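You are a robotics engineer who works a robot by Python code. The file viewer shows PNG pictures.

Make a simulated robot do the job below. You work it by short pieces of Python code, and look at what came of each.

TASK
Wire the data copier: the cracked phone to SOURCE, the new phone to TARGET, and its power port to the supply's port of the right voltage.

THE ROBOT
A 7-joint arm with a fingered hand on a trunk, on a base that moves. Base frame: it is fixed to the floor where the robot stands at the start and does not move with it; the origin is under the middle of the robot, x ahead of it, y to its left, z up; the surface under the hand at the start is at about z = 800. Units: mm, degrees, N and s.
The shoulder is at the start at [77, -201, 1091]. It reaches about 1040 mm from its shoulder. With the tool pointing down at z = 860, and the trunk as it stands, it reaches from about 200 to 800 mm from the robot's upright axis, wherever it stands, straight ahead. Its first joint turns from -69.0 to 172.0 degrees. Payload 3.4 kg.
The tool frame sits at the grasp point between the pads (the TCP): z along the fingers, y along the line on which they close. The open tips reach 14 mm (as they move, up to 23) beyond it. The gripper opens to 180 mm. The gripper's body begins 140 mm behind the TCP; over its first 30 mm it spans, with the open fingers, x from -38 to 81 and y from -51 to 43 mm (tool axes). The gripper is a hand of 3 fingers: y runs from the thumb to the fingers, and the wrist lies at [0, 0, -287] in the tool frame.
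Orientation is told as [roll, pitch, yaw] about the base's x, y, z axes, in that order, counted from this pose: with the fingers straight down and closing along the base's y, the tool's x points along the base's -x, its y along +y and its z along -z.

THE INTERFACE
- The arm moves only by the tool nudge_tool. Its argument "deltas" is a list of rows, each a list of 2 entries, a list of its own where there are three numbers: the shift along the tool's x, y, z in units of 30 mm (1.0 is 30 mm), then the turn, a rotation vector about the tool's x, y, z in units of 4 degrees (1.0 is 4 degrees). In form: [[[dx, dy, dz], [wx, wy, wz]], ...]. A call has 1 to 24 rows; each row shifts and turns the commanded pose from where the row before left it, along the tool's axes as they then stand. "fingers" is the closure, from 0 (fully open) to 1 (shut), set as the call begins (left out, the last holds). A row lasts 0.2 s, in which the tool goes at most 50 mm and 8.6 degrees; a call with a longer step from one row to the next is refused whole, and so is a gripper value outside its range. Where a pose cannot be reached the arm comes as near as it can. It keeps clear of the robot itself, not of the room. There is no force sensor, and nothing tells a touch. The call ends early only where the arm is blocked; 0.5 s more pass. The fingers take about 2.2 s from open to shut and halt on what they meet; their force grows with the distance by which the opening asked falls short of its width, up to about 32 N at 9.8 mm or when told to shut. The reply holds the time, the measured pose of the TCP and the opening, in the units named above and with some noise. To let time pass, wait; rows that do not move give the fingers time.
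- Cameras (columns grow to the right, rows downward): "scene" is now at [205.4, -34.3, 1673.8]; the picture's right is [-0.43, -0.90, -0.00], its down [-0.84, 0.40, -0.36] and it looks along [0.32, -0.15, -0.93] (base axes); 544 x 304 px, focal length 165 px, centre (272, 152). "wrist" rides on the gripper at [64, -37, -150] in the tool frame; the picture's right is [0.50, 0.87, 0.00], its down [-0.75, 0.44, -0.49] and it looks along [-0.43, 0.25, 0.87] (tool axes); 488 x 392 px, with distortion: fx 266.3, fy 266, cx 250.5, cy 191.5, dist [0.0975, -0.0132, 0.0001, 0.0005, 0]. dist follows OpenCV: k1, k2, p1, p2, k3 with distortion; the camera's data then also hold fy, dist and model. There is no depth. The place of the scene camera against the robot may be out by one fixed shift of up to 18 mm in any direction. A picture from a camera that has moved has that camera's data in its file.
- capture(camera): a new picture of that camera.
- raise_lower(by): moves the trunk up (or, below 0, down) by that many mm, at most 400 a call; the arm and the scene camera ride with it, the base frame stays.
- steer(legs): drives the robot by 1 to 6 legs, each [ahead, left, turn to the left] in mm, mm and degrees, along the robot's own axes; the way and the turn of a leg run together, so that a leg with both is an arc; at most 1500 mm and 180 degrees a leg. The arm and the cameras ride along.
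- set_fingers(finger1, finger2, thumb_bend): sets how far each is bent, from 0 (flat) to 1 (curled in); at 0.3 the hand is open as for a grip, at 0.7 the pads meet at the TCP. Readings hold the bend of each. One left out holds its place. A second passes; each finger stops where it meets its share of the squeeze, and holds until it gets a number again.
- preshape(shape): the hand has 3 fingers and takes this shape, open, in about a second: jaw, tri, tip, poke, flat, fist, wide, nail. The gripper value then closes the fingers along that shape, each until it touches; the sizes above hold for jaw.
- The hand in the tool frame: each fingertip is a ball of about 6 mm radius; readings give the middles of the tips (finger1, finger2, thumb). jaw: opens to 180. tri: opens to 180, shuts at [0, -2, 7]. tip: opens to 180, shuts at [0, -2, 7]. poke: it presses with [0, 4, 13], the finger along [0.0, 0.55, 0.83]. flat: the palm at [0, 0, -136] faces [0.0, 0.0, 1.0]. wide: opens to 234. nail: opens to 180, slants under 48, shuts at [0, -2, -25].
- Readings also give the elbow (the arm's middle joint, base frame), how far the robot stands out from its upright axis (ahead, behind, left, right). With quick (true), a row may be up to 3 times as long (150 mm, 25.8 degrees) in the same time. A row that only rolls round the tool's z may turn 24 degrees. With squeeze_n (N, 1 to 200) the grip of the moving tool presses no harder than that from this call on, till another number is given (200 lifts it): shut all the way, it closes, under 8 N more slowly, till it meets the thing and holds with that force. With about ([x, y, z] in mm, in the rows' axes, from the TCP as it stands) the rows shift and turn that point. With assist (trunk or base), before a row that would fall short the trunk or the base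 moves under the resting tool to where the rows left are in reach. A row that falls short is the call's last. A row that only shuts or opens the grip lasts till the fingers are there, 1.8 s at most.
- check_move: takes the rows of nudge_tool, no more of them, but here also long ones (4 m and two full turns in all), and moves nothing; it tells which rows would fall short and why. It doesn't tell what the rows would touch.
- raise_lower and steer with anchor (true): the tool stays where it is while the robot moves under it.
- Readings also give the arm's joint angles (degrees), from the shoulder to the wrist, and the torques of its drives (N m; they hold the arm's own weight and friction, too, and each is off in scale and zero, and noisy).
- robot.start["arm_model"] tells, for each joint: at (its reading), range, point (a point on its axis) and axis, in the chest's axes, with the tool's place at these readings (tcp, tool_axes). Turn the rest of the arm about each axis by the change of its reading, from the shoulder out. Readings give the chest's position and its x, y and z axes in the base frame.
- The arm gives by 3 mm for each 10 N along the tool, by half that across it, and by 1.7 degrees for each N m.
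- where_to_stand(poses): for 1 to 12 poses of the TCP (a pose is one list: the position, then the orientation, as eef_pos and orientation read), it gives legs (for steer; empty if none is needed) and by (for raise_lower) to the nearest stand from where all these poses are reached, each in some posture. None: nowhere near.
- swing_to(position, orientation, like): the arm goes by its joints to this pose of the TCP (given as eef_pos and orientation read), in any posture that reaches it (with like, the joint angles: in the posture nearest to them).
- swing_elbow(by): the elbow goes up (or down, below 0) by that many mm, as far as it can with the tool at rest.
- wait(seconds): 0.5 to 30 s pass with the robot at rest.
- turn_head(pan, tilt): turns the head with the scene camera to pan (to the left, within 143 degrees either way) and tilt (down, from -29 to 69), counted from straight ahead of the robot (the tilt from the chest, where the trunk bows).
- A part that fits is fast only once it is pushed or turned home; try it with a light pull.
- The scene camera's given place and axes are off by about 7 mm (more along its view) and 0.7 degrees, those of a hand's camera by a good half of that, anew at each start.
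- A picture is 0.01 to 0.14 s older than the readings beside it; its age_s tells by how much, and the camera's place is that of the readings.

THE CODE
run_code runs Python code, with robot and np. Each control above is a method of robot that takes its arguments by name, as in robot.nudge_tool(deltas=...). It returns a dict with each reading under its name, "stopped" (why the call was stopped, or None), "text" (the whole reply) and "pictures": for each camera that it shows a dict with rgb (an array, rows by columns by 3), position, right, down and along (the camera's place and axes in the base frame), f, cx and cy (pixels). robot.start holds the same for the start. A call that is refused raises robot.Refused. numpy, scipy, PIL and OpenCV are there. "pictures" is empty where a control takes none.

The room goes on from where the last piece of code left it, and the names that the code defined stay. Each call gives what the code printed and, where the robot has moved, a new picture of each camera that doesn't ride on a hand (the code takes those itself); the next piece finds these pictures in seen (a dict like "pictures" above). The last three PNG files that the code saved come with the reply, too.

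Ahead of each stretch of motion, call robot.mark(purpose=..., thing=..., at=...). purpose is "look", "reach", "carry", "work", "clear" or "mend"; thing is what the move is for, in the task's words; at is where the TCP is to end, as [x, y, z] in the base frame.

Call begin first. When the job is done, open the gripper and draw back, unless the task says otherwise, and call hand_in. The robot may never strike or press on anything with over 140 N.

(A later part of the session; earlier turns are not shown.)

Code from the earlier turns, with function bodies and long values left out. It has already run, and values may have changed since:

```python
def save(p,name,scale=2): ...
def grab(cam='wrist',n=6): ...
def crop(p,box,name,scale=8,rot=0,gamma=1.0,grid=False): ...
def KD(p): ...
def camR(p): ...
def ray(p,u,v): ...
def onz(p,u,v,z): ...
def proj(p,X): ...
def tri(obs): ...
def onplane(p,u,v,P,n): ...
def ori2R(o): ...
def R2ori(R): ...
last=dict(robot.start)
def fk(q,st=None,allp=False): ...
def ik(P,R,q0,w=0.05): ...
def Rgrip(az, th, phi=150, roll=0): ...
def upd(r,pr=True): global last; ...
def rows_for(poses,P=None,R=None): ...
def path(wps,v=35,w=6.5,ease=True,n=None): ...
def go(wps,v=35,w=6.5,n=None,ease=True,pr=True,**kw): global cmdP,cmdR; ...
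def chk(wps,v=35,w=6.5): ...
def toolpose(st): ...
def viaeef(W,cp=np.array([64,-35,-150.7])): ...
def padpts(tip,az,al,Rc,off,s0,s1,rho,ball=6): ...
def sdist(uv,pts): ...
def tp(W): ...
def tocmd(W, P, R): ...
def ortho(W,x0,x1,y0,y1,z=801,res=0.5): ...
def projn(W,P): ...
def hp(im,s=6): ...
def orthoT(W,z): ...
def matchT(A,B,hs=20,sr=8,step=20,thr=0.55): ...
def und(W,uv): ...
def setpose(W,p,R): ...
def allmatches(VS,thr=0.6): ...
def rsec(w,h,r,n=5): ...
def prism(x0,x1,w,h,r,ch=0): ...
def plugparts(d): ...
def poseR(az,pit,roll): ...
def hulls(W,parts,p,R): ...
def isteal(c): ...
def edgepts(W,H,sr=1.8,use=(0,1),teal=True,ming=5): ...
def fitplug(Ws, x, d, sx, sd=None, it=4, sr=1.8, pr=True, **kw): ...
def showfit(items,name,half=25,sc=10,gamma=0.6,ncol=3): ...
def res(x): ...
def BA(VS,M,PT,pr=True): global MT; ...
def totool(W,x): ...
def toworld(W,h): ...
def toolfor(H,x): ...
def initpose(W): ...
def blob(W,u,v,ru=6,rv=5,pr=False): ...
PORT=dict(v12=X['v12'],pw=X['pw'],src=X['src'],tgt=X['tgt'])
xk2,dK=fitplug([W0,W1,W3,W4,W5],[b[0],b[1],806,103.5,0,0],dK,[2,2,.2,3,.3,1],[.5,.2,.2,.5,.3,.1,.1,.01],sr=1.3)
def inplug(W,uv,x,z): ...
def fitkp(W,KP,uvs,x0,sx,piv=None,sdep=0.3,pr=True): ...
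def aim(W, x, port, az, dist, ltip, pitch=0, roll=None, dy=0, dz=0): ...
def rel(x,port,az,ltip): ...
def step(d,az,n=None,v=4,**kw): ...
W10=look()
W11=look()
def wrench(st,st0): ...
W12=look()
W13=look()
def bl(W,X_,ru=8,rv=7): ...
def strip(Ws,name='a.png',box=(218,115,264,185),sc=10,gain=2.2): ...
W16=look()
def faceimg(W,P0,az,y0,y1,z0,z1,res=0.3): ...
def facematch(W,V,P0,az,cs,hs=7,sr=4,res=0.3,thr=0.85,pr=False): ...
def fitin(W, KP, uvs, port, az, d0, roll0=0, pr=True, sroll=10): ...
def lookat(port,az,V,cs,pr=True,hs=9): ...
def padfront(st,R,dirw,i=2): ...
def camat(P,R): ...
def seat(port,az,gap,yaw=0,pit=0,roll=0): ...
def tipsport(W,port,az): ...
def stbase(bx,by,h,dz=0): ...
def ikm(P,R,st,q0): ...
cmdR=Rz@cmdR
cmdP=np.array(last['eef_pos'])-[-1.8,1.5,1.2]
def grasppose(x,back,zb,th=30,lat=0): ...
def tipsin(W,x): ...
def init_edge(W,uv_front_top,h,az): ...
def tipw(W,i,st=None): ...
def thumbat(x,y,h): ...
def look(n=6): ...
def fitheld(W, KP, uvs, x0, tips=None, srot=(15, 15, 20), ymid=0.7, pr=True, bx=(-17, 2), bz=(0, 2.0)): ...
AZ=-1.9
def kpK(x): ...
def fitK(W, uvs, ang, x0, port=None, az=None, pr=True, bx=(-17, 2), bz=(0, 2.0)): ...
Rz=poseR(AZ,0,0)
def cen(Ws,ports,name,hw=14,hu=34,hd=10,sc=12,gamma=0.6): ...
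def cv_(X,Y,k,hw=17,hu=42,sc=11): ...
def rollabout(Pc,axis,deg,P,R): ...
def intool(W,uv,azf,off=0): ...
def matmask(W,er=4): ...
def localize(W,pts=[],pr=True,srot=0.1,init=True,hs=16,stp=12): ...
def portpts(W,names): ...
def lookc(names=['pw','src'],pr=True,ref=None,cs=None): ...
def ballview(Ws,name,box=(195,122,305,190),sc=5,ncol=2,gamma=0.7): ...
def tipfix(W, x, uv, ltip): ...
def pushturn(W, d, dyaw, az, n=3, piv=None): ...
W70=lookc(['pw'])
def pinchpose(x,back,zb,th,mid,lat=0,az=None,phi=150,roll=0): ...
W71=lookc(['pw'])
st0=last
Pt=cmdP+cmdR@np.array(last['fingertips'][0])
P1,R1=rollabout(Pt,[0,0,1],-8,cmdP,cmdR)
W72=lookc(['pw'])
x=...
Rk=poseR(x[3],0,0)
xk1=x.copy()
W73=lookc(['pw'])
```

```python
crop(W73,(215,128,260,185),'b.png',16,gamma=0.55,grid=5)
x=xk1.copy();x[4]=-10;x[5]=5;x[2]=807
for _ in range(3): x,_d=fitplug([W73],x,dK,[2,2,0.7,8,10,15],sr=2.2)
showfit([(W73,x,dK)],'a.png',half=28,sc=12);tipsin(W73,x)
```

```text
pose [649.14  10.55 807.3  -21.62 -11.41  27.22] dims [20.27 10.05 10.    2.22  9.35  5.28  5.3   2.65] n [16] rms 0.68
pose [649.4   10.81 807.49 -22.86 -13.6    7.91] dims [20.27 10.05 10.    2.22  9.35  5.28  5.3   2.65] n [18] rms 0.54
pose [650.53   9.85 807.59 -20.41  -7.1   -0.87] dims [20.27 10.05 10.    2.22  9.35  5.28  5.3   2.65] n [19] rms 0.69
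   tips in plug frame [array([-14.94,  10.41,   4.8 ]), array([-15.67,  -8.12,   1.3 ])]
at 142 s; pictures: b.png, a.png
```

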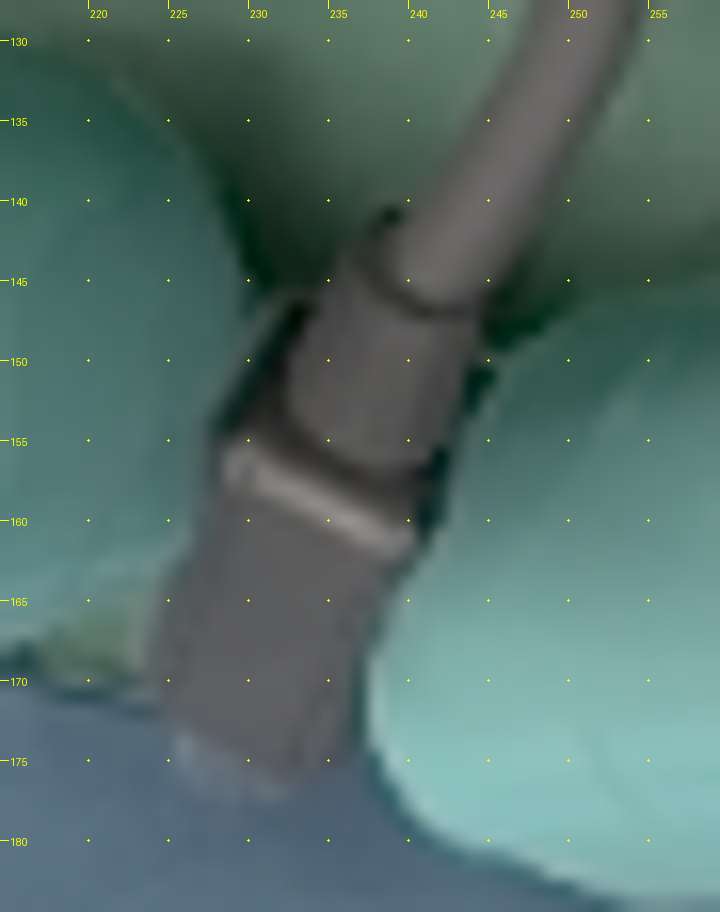

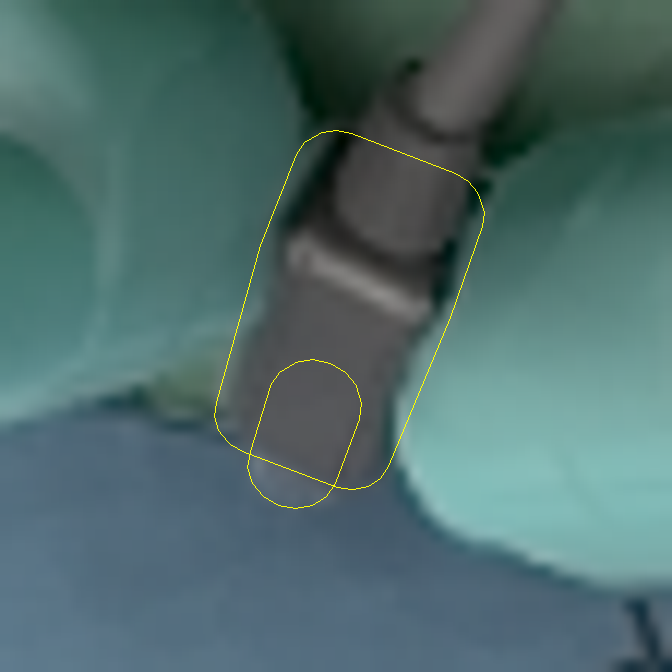

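```python
x73=fitK(W73,[(229.5,174.3),(234.5,159),(241.3,144.2),(228.7,177.3)],26,x,bx=(-15,3),bz=(3,2))
Pe,Re=aim(W73,x73,PORT['pw'],AZ,14,9.3,dz=1.0,pitch=x73[4]+3)
Pe=Pe+[0,0,2]
robot.mark(purpose='carry',thing='power cable plug to the copier power port',at=[float(v) for v in Pe])
go([(cmdP+[-3,0,10],cmdR),(Pe,Re)],v=7,w=4)
upd(robot.wait(seconds=0.5))
W74=lookc(['pw'])
crop(W74,(205,125,260,200),'b.png',13,gamma=0.55,grid=5)
ballview(['W73','W74'],'a.png',box=(200,122,290,190),sc=6)
```

```text
plug [649.6   11.   807.55 -20.75  -6.95   4.89] res [-0.19 -0.12  0.27  0.14 -0.1  -0.05  0.12  0.09] balls [array([-13.7,  10. ,   4.2]), array([-14.4,  -8.8,   2.3])]  
t 144.1 stop None P [625.2  15.9 850.4] dP [0.24 1.62 0.14] dR [0.13 0.19 0.22] q [80.8, 53.2, -59.1, 97.3, -123.3, 78.8, 131.4] bend [0.71, 0.0, 0.66] tips [[2.2, 0.5, 4.0], [-120.6, 68.9, -14.6], [0.5, -18.0, 9.5]]
t 144.6 stop None P [624.4  14.8 850.7] dP [-0.56  0.52  0.44] dR [0.13 0.19 0.22] q [80.8, 53.3, -59.1, 97.4, -123.3, 78.8, 131.4] bend [0.71, 0.0, 0.66] tips [[2.2, 0.5, 4.0], [-120.6, 68.9, -14.6], [0.5, -18.0, 9.5]]
loc n 136 [-0.14  0.35 -0.08 -0.02 -0.09 -0.04] mat res 0.15 pt res [[-0.02, 0.01], [0.06, 0.04], [0.12, 0.03], [0.03, 0.03], [0.01, 0.0], [-0.01, 0.13]] vs cmd [-3.26 -0.36  2.03]
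at 145 s; pictures: scene, b.png, a.png
```

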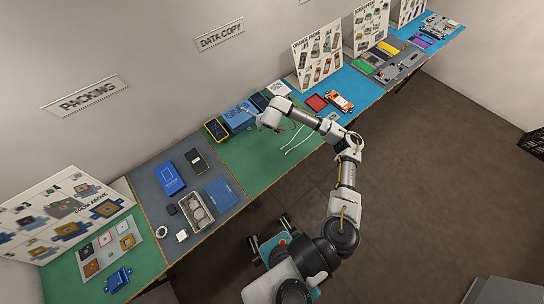

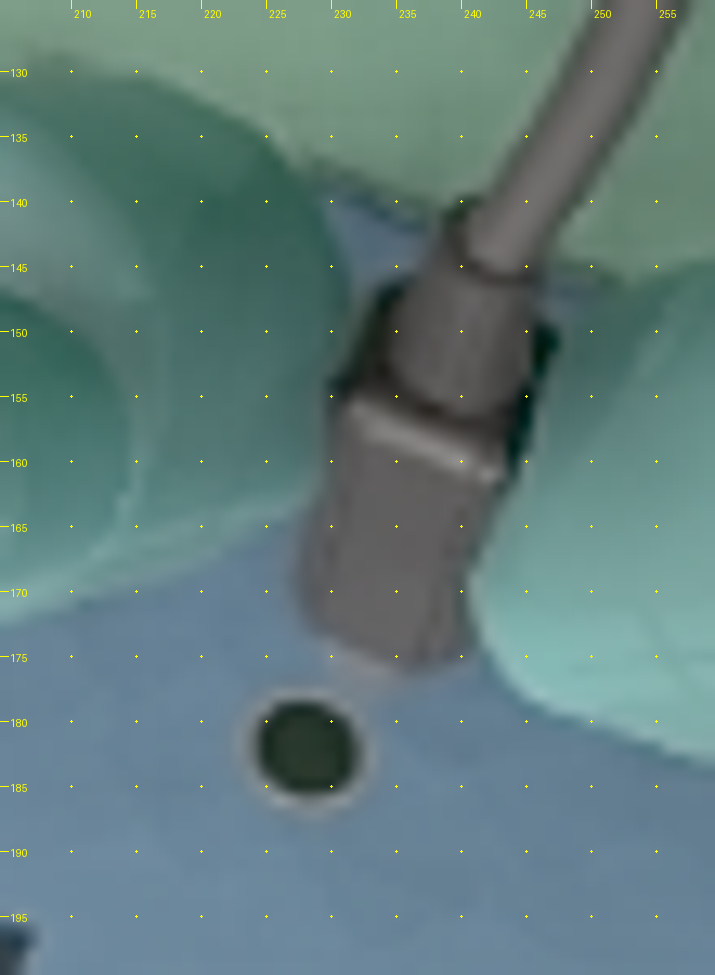

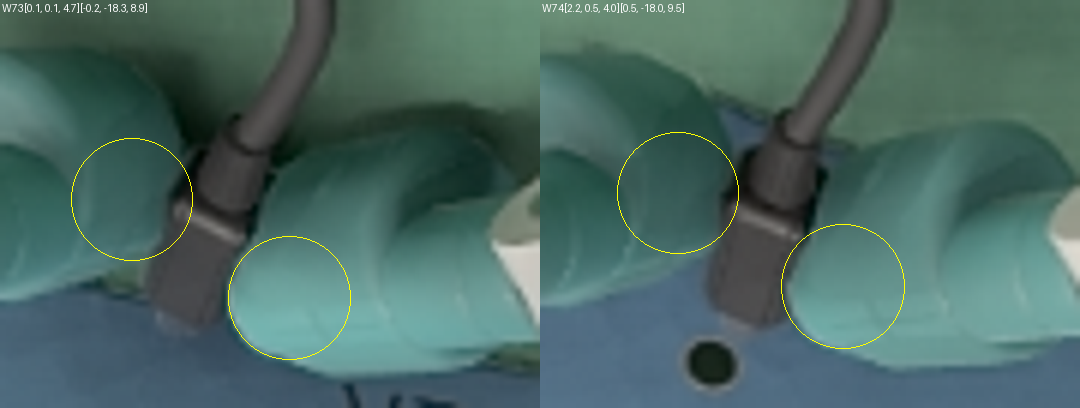

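```python
x0=toworld(W74,totool(W73,x73))
x74=fitK(W74,[(233.8,175),(237,158.7),(242.5,143.5),(233,177.7)],23,x0,bx=(-14.5,2),bz=(3,1.5))
rel(x74,PORT['pw'],AZ,9.3)
x74b,_=fitplug([W74],x74,dK,[.5,.5,.5,5,5,6]);rel(x74b,PORT['pw'],AZ,9.3)
showfit([(W74,x74,dK),(W74,x74b,dK)],'a.png',half=26,sc=10)
```

```text
plug [636.97   5.84 841.83   1.5   -3.97   2.98] res [-0.45 -0.4   0.21  0.23 -0.09 -0.1   0.25  0.24] balls [array([-14.8,   9.1,   4.4]), array([-14.7, -10. ,   1.7])]  
tip rel port (axial,left,up) [-14.18   2.24   0.14] yaw 3.4 pitch -4.0 roll 3.0
pose [637.07   5.49 841.99   3.49  -4.16  -3.8 ] dims [20.27 10.05 10.    2.22  9.35  5.28  5.3   2.65] n [16] rms 0.21
tip rel port (axial,left,up) [-14.1    2.21   0.26] yaw 5.4 pitch -4.2 roll -3.8
at 145 s; pictures: a.png
```

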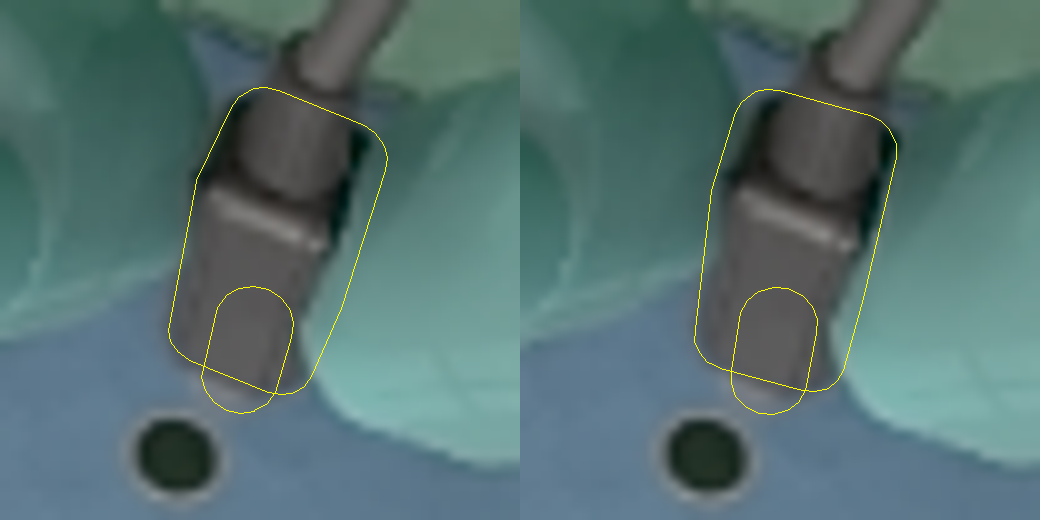

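```python
x74=0.5*(x74+x74b)
Pe,Re=aim(W74,x74,PORT['pw'],AZ,4,9.3,dz=0.3,pitch=-1)
robot.mark(purpose='work',thing='power cable plug into the copier power port',at=[float(v) for v in Pe])
go([(Pe,Re)],v=4,w=2)
W75=lookc([])
x75=toworld(W75,totool(W74,x74));t=rel(x75,PORT['pw'],AZ,9.3)
cen([W74,W75],[PORT['pw']]*2,'a.png',hw=24,hu=48,sc=11)
```

```text
t 146.2 stop None P [633.2  15.3 848.9] dP [-1.94  1.7  -0.15] dR [0.09 0.45 0.16] q [80.2, 52.1, -59.2, 98.3, -128.1, 78.8, 137.7] bend [0.73, 0.0, 0.66] tips [[-3.5, 1.1, 2.8], [-120.6, 68.9, -14.6], [0.5, -18.0, 9.5]]
loc n 139 [-0.08  0.58 -0.14 -0.   -0.13 -0.07] mat res 0.19 pt res [[0.03, 0.0], [0.1, -0.01], [0.11, 0.05], [0.23, -0.01], [0.24, 0.16]] vs cmd [-3.31 -0.14  2.03]
tip rel port (axial,left,up) [-4.13  0.09  0.22] yaw -0.2 pitch -1.2 roll -0.5
at 146 s; pictures: scene, a.png
```

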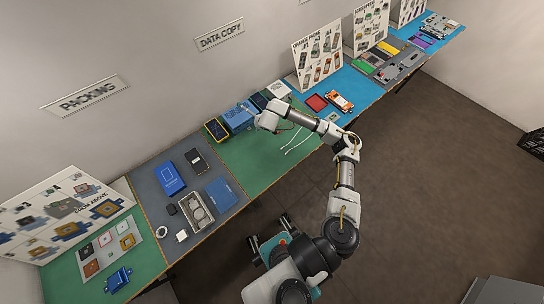

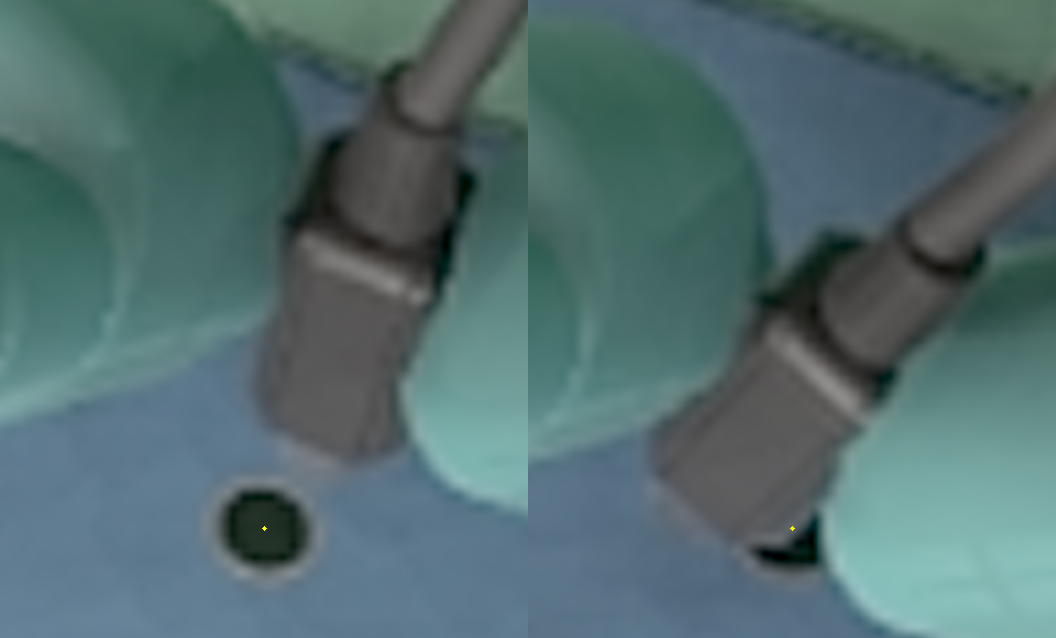

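```python
r=go([(cmdP+Rz@[-1.5,0,0],cmdR)],n=4,squeeze_n=7)
print(r['text'])
W76=lookc([])
cen([W75,W76],[PORT['pw']]*2,'a.png',hw=24,hu=48,sc=11)
```

```text
t 147.4 stop None P [631.3  14.3 847.6] dP [-2.34  0.65 -1.45] dR [0.09 0.45 0.26] q [80.1, 52.4, -59.1, 98.7, -128.0, 78.8, 137.8] bend [0.71, 0.0, 0.67] tips [[3.4, 1.6, 4.0], [-120.6, 68.9, -14.6], [-1.0, -16.9, 9.4]]
clock: 147.4
eef_pos: [631.3, 14.3, 847.6]
orientation: [1.8, -37.8, -18.3]
grip_width: 5.3
shape: fingers
bend: [0.71, 0.0, 0.67]
fingertips: [[3.4, 1.6, 4.0], [-120.6, 68.9, -14.6], [-1.0, -16.9, 9.4]]
joint angles: [80.1, 52.4, -59.1, 98.7, -128.0, 78.8, 137.8]
joint torques: [21.14, 5.0, 9.77, 1.0, 0.51, -0.33, 0.34]
elbow: [174.2, -141.0, 1020.6]
joints allow a turn about the tool's z of: [70.0, -320.0]
trunk travel left (down, up): [-204.0, 339.0]
robot x, y, heading: [-62.5, 399.5, -10.1]
stands out: [850.0, 279.0, 264.0, 578.0]
chest position: [-0.4, 384.1, 1096.5]
chest axes: [[0.9663, -0.1726, -0.1908], [0.1767, 0.9842, 0.0048], [0.187, -0.0384, 0.9816]]
head pan, tilt: [-29.9, 65.0]
loc n 113 [ 0.08  0.35  0.02  0.06 -0.06 -0.05] mat res 0.16 pt res [[0.0, 0.01], [0.05, -0.06], [0.06, -0.08], [0.08, -0.03], [0.07, 0.09]] vs cmd [-3.59 -0.6   1.52]
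at 147 s; pictures: scene, a.png
```

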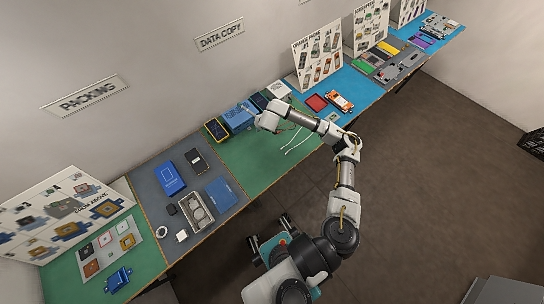

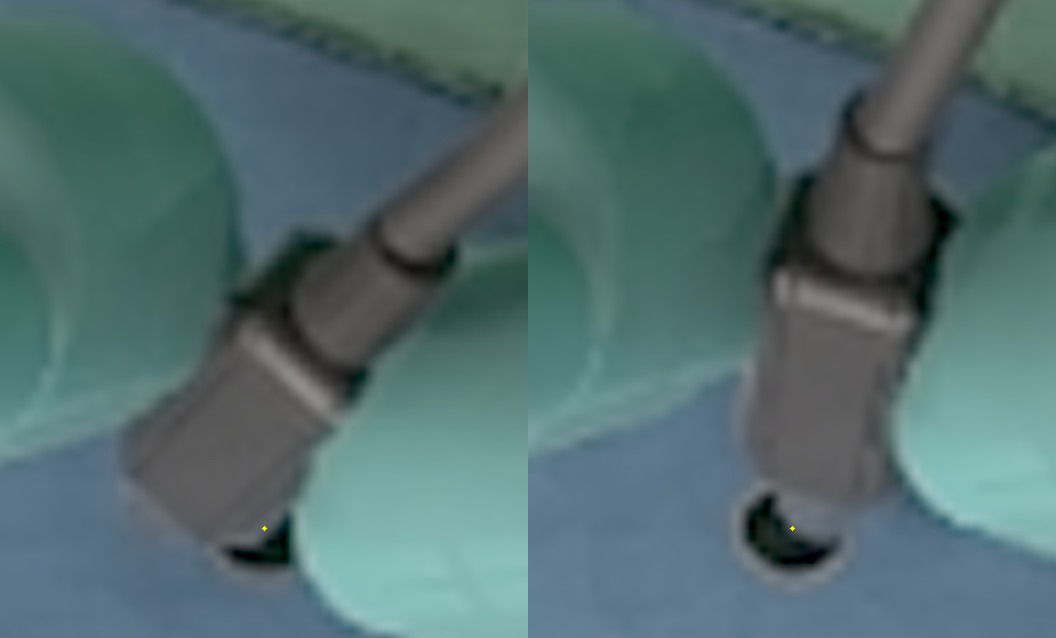

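```python
upd(robot.wait(seconds=0.7))
W77=lookc([])
cen([W76,W77],[PORT['pw']]*2,'a.png',hw=24,hu=48,sc=11)
crop(W77,(218,130,262,190),'b.png',15,gamma=0.55,grid=5);print(projn(W77,PORT['pw']))
```

```text
t 148.1 stop None P [631.2  14.4 847.6] dP [-2.44  0.75 -1.45] dR [0.09 0.45 0.26] q [80.1, 52.4, -59.1, 98.7, -128.0, 78.9, 137.8] bend [0.71, 0.0, 0.67] tips [[3.4, 1.6, 4.0], [-120.6, 68.9, -14.6], [-1.0, -16.9, 9.4]]
loc n 121 [ 0.17  0.39  0.13  0.1  -0.05 -0.06] mat res 0.16 pt res [[-0.0, 0.01], [0.08, -0.05], [0.09, -0.04], [0.12, -0.01], [0.13, 0.11]] vs cmd [-3.95 -0.45  1.75]
[[233.78 178.75]]
at 148 s; pictures: scene, a.png, b.png
```

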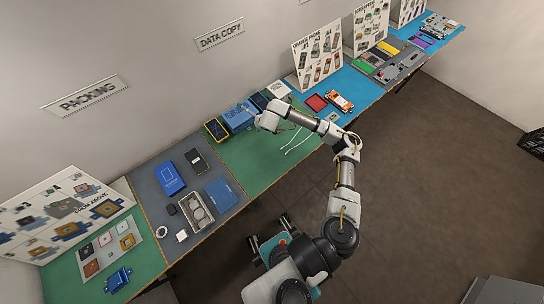

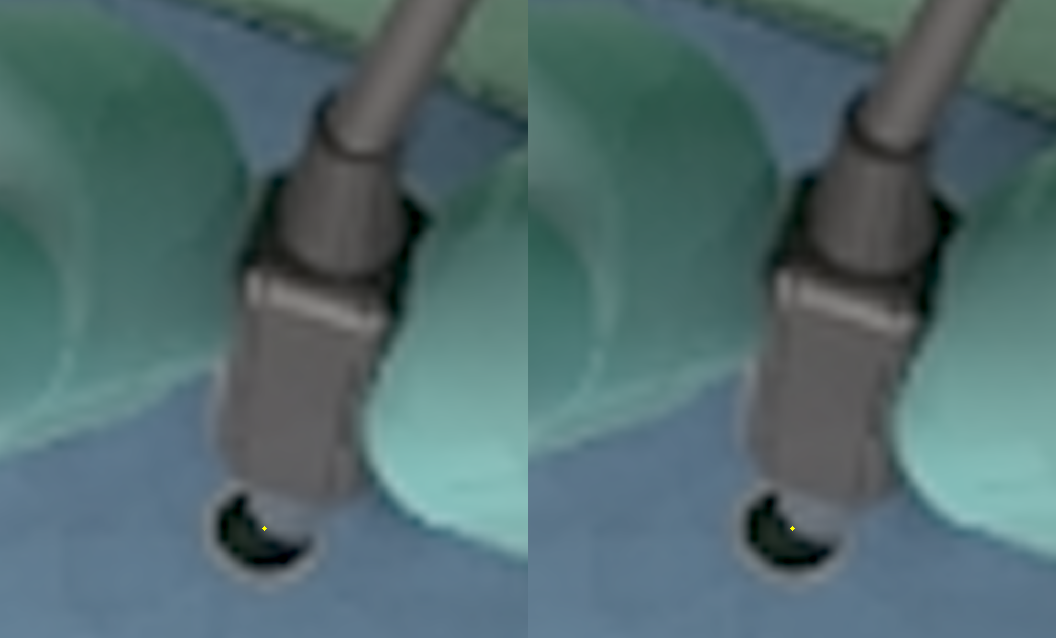

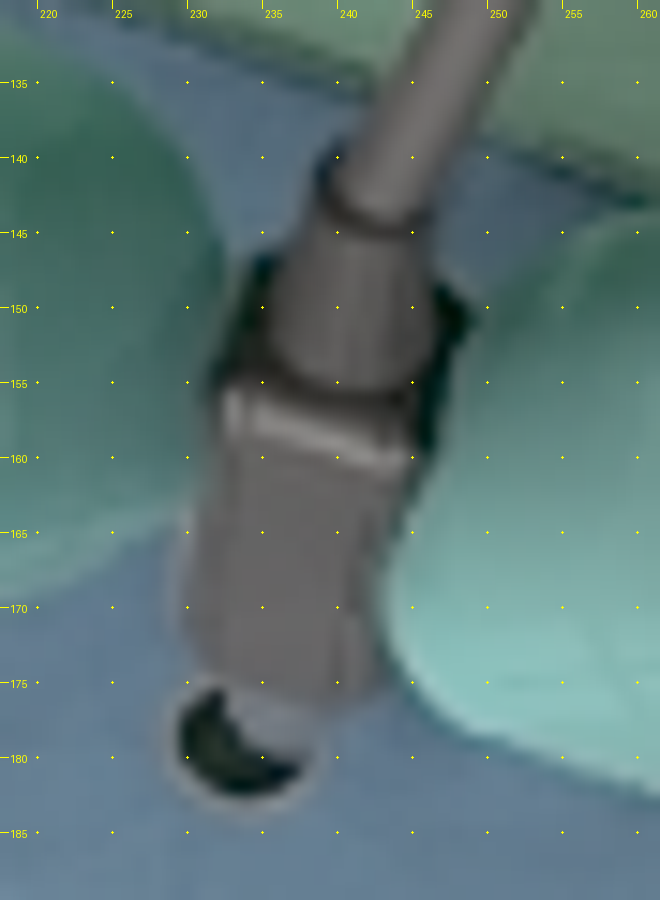

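```python
x0=toworld(W77,totool(W74,x74))
x77=fitK(W77,[(236,176.2),(238.3,158.7),(242.3,142.3),(236,179.8)],16,x0,bx=(-14.8,1.5),bz=(3,1.2))
t=rel(x77,PORT['pw'],AZ,9.3)
print(Rz.T@(tipfix(W77,x77,(236.3,176.7),9.3)-PORT['pw']))
showfit([(W77,x77,dK)],'a.png',half=26,sc=12)
```

```text
plug [645.     5.45 841.42   0.51   0.81  -1.59] res [ 0.   -0.15  0.13  0.05 -0.15  0.   -0.06  0.1 ] balls [array([-14.9,   9.5,   4.7]), array([-14.1, -10.1,   2.1])]  
tip rel port (axial,left,up) [-6.12  1.96  0.5 ] yaw 2.4 pitch 0.8 roll -1.6
[-5.98  1.53  0.82]
at 148 s; pictures: a.png
```

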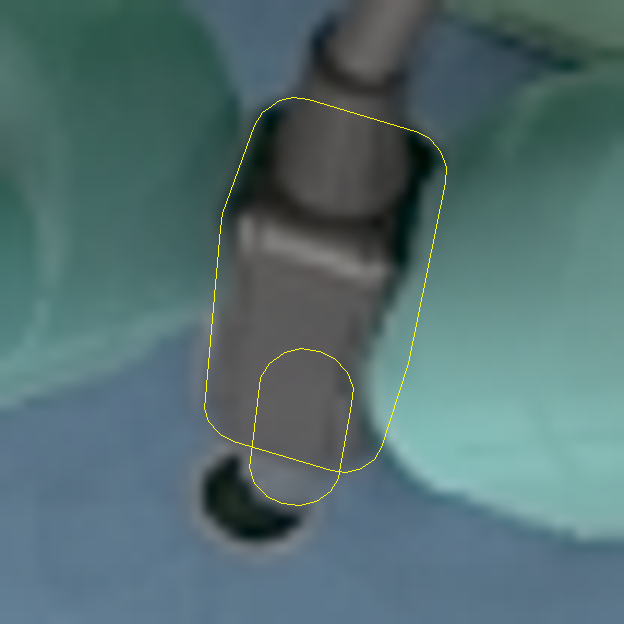

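```python
st0=last;c0=cmdP.copy()
go([(c0+Rz@[3,-1.9,-0.7],cmdR),(c0+Rz@[7.5,-1.9,-0.7],cmdR)],v=2,n=5);print('F',Rz.T@wrench(last,st0))
W78=lookc([])
cen([W77,W78],[PORT['pw']]*2,'a.png',hw=24,hu=48,sc=11)
t=rel(toworld(W78,totool(W77,x77)),PORT['pw'],AZ,9.3);tipsport(W78,PORT['pw'],AZ)
```

```text
t 149.4 stop None P [637.6  13.6 847.1] dP [-3.48  2.09 -1.25] dR [0.09 0.45 0.16] q [80.2, 51.7, -59.1, 97.2, -128.1, 78.5, 137.0] bend [0.71, 0.0, 0.67] tips [[3.4, 1.6, 4.0], [-120.6, 68.9, -14.6], [-1.0, -16.9, 9.4]]
F [ 1.51 -0.19  0.37]
loc n 84 [ 0.03  0.09 -0.02  0.02 -0.02 -0.01] mat res 0.16 pt res [[-0.04, -0.06], [0.02, -0.08], [0.0, -0.08], [0.03, -0.09], [0.03, 0.08]] vs cmd [-5.5  -0.24  1.53]
tip rel port (axial,left,up) [-0.15  0.19 -0.34] yaw 2.3 pitch 1.0 roll -1.6
tips rel port [array([-24.77,   8.78,   3.63]), array([-23.19, -10.82,   1.64])]
at 149 s; pictures: scene, a.png
```

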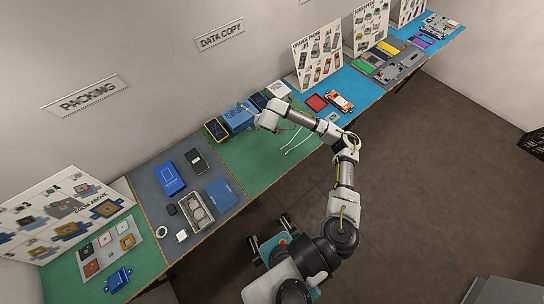

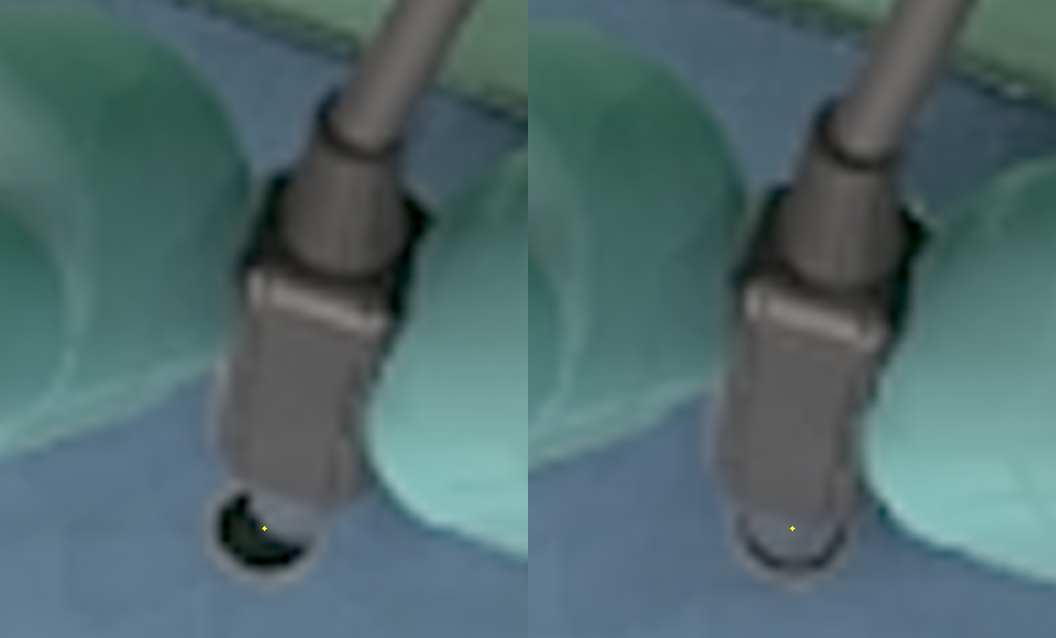

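```python
step([4,0,0.5],AZ,n=3);print('F',Rz.T@wrench(last,st0))
W79=lookc([])
cen([W78,W79],[PORT['pw']]*2,'a.png',hw=24,hu=48,sc=11)
t=rel(toworld(W79,totool(W77,x77)),PORT['pw'],AZ,9.3);tipsport(W79,PORT['pw'],AZ)
```

```text
t 150.5 stop None P [640.9  13.6 849.2] dP [-4.17  2.23  0.35] dR [0.01 0.48 0.09] q [80.4, 51.2, -59.1, 96.4, -128.2, 78.5, 136.6] bend [0.71, 0.0, 0.66] tips [[4.0, 0.0, 4.4], [-120.6, 68.9, -14.6], [0.2, -17.9, 9.4]]
F [3.49 0.21 1.41]
loc n 83 [ 0.11  0.68  0.04  0.09 -0.13 -0.09] mat res 0.18 pt res [[0.03, 0.09], [0.17, -0.04], [0.16, -0.02], [0.21, -0.03], [0.2, 0.1]] vs cmd [-5.74 -0.07  1.53]
tip rel port (axial,left,up) [3.58 0.41 0.04] yaw 2.4 pitch 0.7 roll -1.5
tips rel port [array([-21.68,   7.49,   3.4 ]), array([-20.6 , -11.34,   1.35])]
at 150 s; pictures: scene, a.png
```

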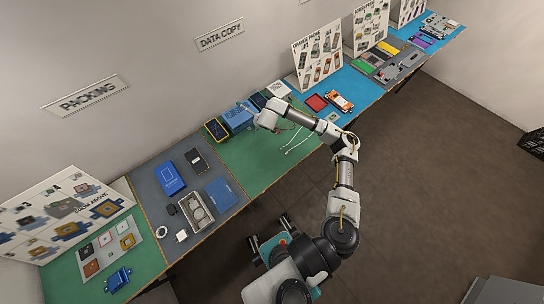

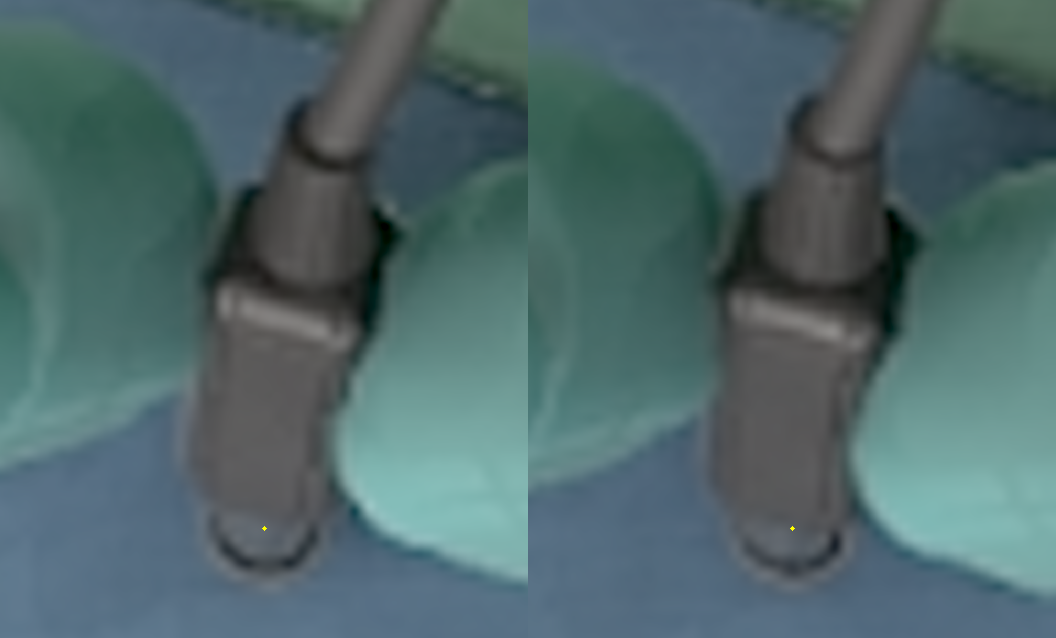

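```python
step([3.5,1.0,0.3],AZ,n=4,squeeze_n=14);print('F',Rz.T@wrench(last,st0))
W80=lookc([])
cen([W78,W79,W80],[PORT['pw']]*3,'a.png',hw=18,hu=44,sc=11)
tipsport(W80,PORT['pw'],AZ)
```

```text
t 151.8 stop None P [646.3  13.8 848.7] dP [-2.3   1.54 -0.45] dR [0.16 0.43 0.22] q [80.6, 50.6, -59.1, 95.6, -128.3, 78.4, 136.3] bend [0.72, 0.0, 0.67] tips [[-1.7, 1.0, 4.6], [-120.6, 68.9, -14.6], [0.5, -17.2, 8.7]]
F [ 1.75 -0.65  1.17]
loc n 61 [-0.1   0.32 -0.09 -0.02 -0.08 -0.04] mat res 0.18 pt res [[-0.1, 0.17], [-0.01, -0.07], [0.03, -0.04], [0.07, -0.05], [0.09, 0.09]] vs cmd [-3.65 -0.37  2.44]
tips rel port [array([-11.36,   7.89,   7.99]), array([-15.49,  -9.74,   2.98])]
at 152 s; pictures: scene, a.png
```

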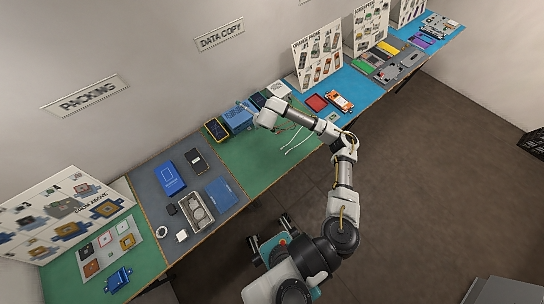

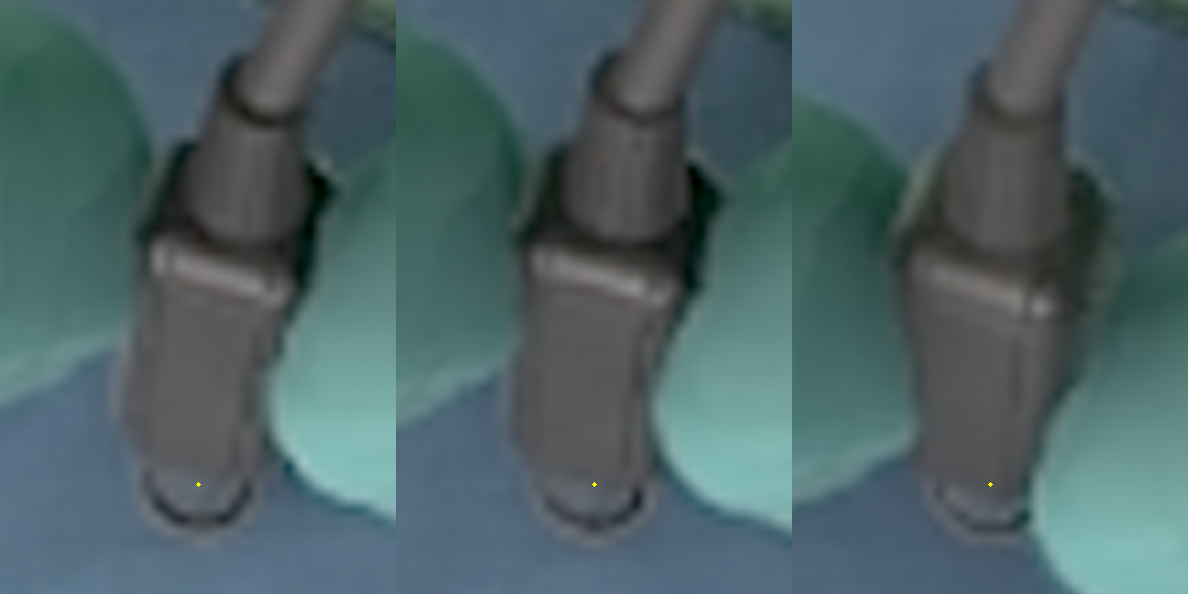

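```python
upd(robot.wait(seconds=0.6));print('F',Rz.T@wrench(last,st0))
W81=lookc([])
cen([W79,W80,W81],[PORT['pw']]*3,'a.png',hw=18,hu=44,sc=11)
tipsport(W81,PORT['pw'],AZ)
ballview(['W78','W79','W80','W81'],'b.png',box=(195,122,285,195),sc=6)
crop(W81,(205,122,255,185),'c.png',14,gamma=0.55,grid=5);print(projn(W81,PORT['pw']))
```

```text
t 152.8 stop None P [648.2  14.1 848.5] dP [-0.4   1.84 -0.65] dR [0.01 0.48 0.09] q [80.6, 50.6, -59.1, 95.5, -128.4, 78.4, 136.3] bend [0.71, 0.0, 0.67] tips [[1.4, 0.2, 3.8], [-120.6, 68.9, -14.6], [0.5, -17.2, 8.7]]
F [-0.79  0.17  0.79]
loc n 57 [-0.03  0.82 -0.12  0.03 -0.19 -0.1 ] mat res 0.19 pt res [[-0.05, 0.11], [0.09, -0.11], [0.06, -0.01], [0.14, -0.04], [0.16, 0.1]] vs cmd [-3.34 -0.1   2.08]
tips rel port [array([-14.1 ,   8.22,   6.32]), array([-15.18,  -9.46,   2.62])]
[[237.02 168.19]]
at 153 s; pictures: scene, a.png, b.png, c.png
```

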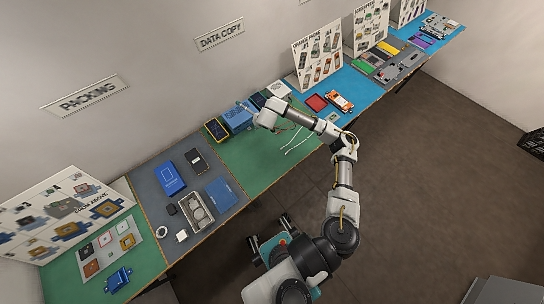

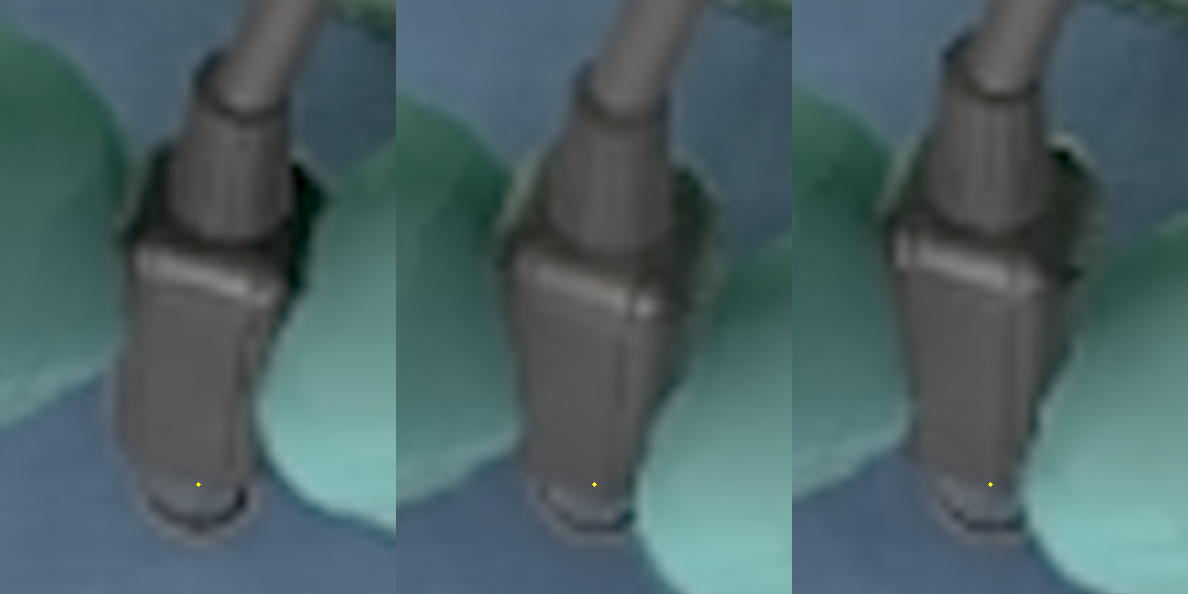

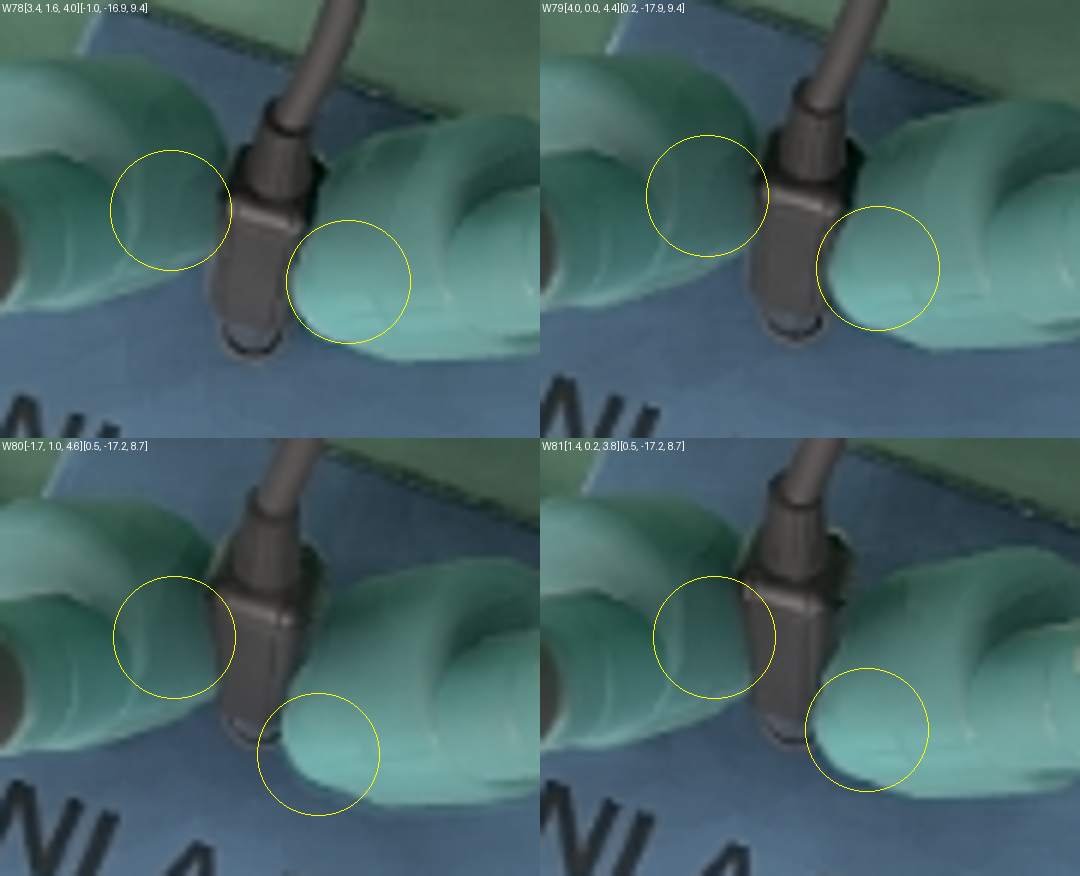

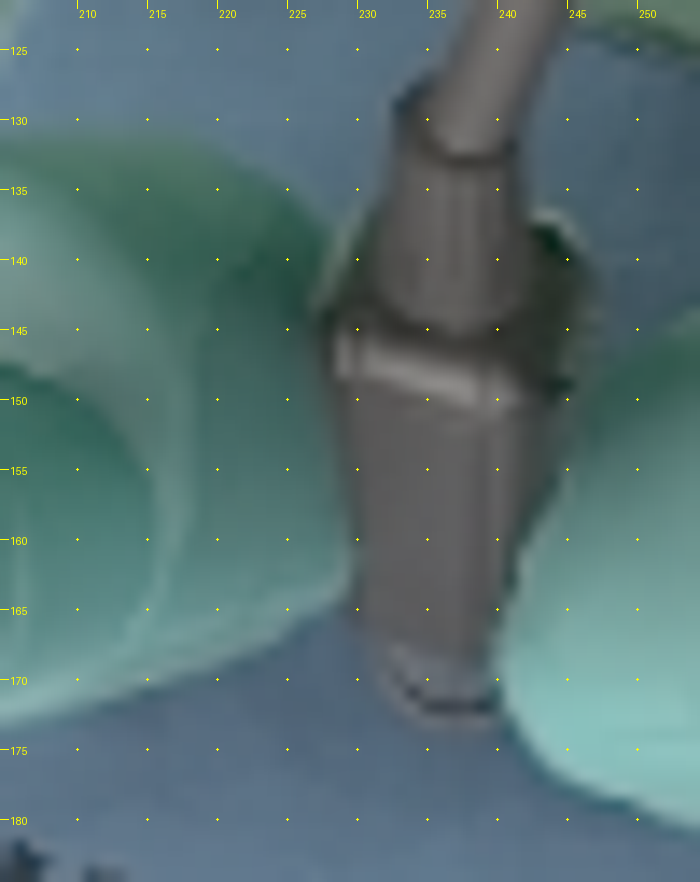

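```python
x81=fitK(W81,[(235,168.0),(234.7,148.5),(237.3,130.3),None],17,x77,port=PORT['pw'],az=AZ)
def pk(W,port,X,Y,k,hw,hu,sc):
    u0,v0=projn(W,port)[0];return (u0-hw+(X-k*2*hw*sc)/sc, v0-hu+Y/sc)
x79=fitK(W79,[pk(W79,PORT['pw'],X,Y,1,18,44,11) for X,Y in[(588,485),(598,272),(640,88)]]+[None],17,x77,port=PORT['pw'],az=AZ)
x78=fitK(W78,[pk(W78,PORT['pw'],X,Y,0,18,44,11) for X,Y in[(198,474),(218,272),(265,92)]]+[None],17,x77,port=PORT['pw'],az=AZ)
cen([W10,W11,W12,W13,W16],[PORT['v12']+[0,0.8,0]]*5,'a.png',hw=11,hu=52,sc=11)
for W in [W10,W11,W12,W13,W16]: print(Rz.T@(PORT['v12']+[0,0.8,0]-W['position']), W['st']['fingertips'])
```

```text
plug [652.09   2.83 841.01   4.23   0.15   0.28] res [-0.13  0.   -0.05 -0.09  0.07  0.08] balls [array([-4.8,  9.6,  6.3]), array([-7.8, -7.8,  2.7])] gap [ 8.27 -0.06  0.02]
plug [652.39   3.28 840.66   2.18   2.37  -0.95] res [-0.58 -0.1   0.28  0.29 -0.08 -0.2 ] balls [array([-13. ,   8.7,   4.5]), array([-13.3, -10.1,   2.1])] gap [ 7.97 -0.21  0.06]
plug [650.51   3.5  840.62   0.4    2.25  -1.84] res [-0.57 -0.11  0.33  0.22 -0.12 -0.15] balls [array([-14.4,   9.4,   4.9]), array([-13.7, -10.2,   2.3])] gap [ 9.85 -0.2   0.04]
[ 160.93    5.33 -102.88] [[8.1, 1.2, 9.5], [-92.1, 53.9, 2.6], [-0.1, -15.3, 7.9]]
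[ 157.14    5.32 -103.67] [[8.6, 1.2, 9.5], [-92.1, 53.9, 2.6], [0.3, -16.1, 8.4]]
[ 153.77    5.17 -104.35] [[9.5, 0.4, 8.4], [-92.1, 53.9, 2.6], [0.3, -16.1, 8.4]]
[ 149.95    5.34 -103.4 ] [[12.1, -1.5, 9.3], [-92.1, 53.9, 2.6], [0.4, -17.5, 8.9]]
[ 143.05    3.75 -101.83] [[18.1, 10.0, 7.0], [-92.1, 53.9, 2.6], [-0.1, -21.1, 7.9]]
at 153 s; pictures: a.png
```

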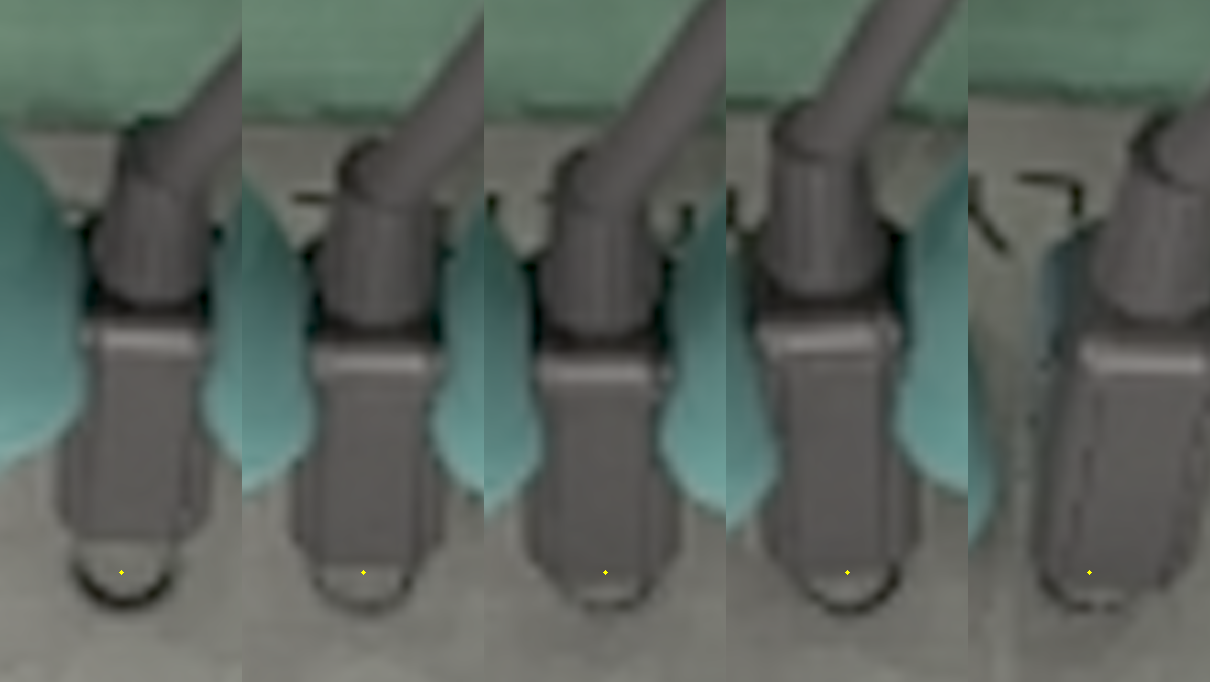

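```python
st1=last
step([0,0.5,-0.5],AZ,n=3,squeeze_n=2.5)
W82=lookc([]);tipsport(W82,PORT['pw'],AZ)
step([-4,0,-0.5],AZ,n=4);print('F',Rz.T@wrench(last,st1))
W83=lookc([]);tipsport(W83,PORT['pw'],AZ)
cen([W81,W82,W83],[PORT['pw']]*3,'a.png',hw=18,hu=48,sc=11)
```

```text
t 153.7 stop None P [647.8  14.1 848.2] dP [-0.82  1.34 -0.45] dR [0.01 0.48 0.09] q [80.5, 50.6, -59.1, 95.6, -128.4, 78.4, 136.4] bend [0.71, 0.0, 0.67] tips [[2.0, 1.9, 4.7], [-120.6, 68.9, -14.6], [0.5, -17.2, 8.7]]
loc n 51 [-0.12  0.54 -0.09 -0.01 -0.12 -0.07] mat res 0.24 pt res [[-0.09, 0.12], [0.05, -0.14], [0.04, -0.04], [0.08, -0.03], [0.1, 0.12]] vs cmd [-3.95 -0.61  2.31]
tips rel port [array([-14.15,   9.83,   5.01]), array([-15.77,  -9.49,   2.36])]
t 154.8 stop None P [643.4  14.7 848. ] dP [-1.22  1.81 -0.15] dR [0.01 0.48 0.19] q [80.3, 50.9, -59.0, 96.2, -128.5, 78.4, 136.7] bend [0.71, 0.0, 0.67] tips [[2.0, 1.9, 4.7], [-120.6, 68.9, -14.6], [0.5, -17.2, 8.7]]
F [-2.08  0.12  2.16]
loc n 74 [-0.28  1.   -0.3  -0.07 -0.26 -0.12] mat res 0.22 pt res [[0.03, 0.18], [0.13, 0.04], [0.19, -0.0], [0.19, 0.02], [0.18, 0.17]] vs cmd [-2.45  0.19  1.37]
tips rel port [array([-16.67,  10.69,   3.58]), array([-18.23,  -8.64,   0.9 ])]
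at 155 s; pictures: scene, a.png
```

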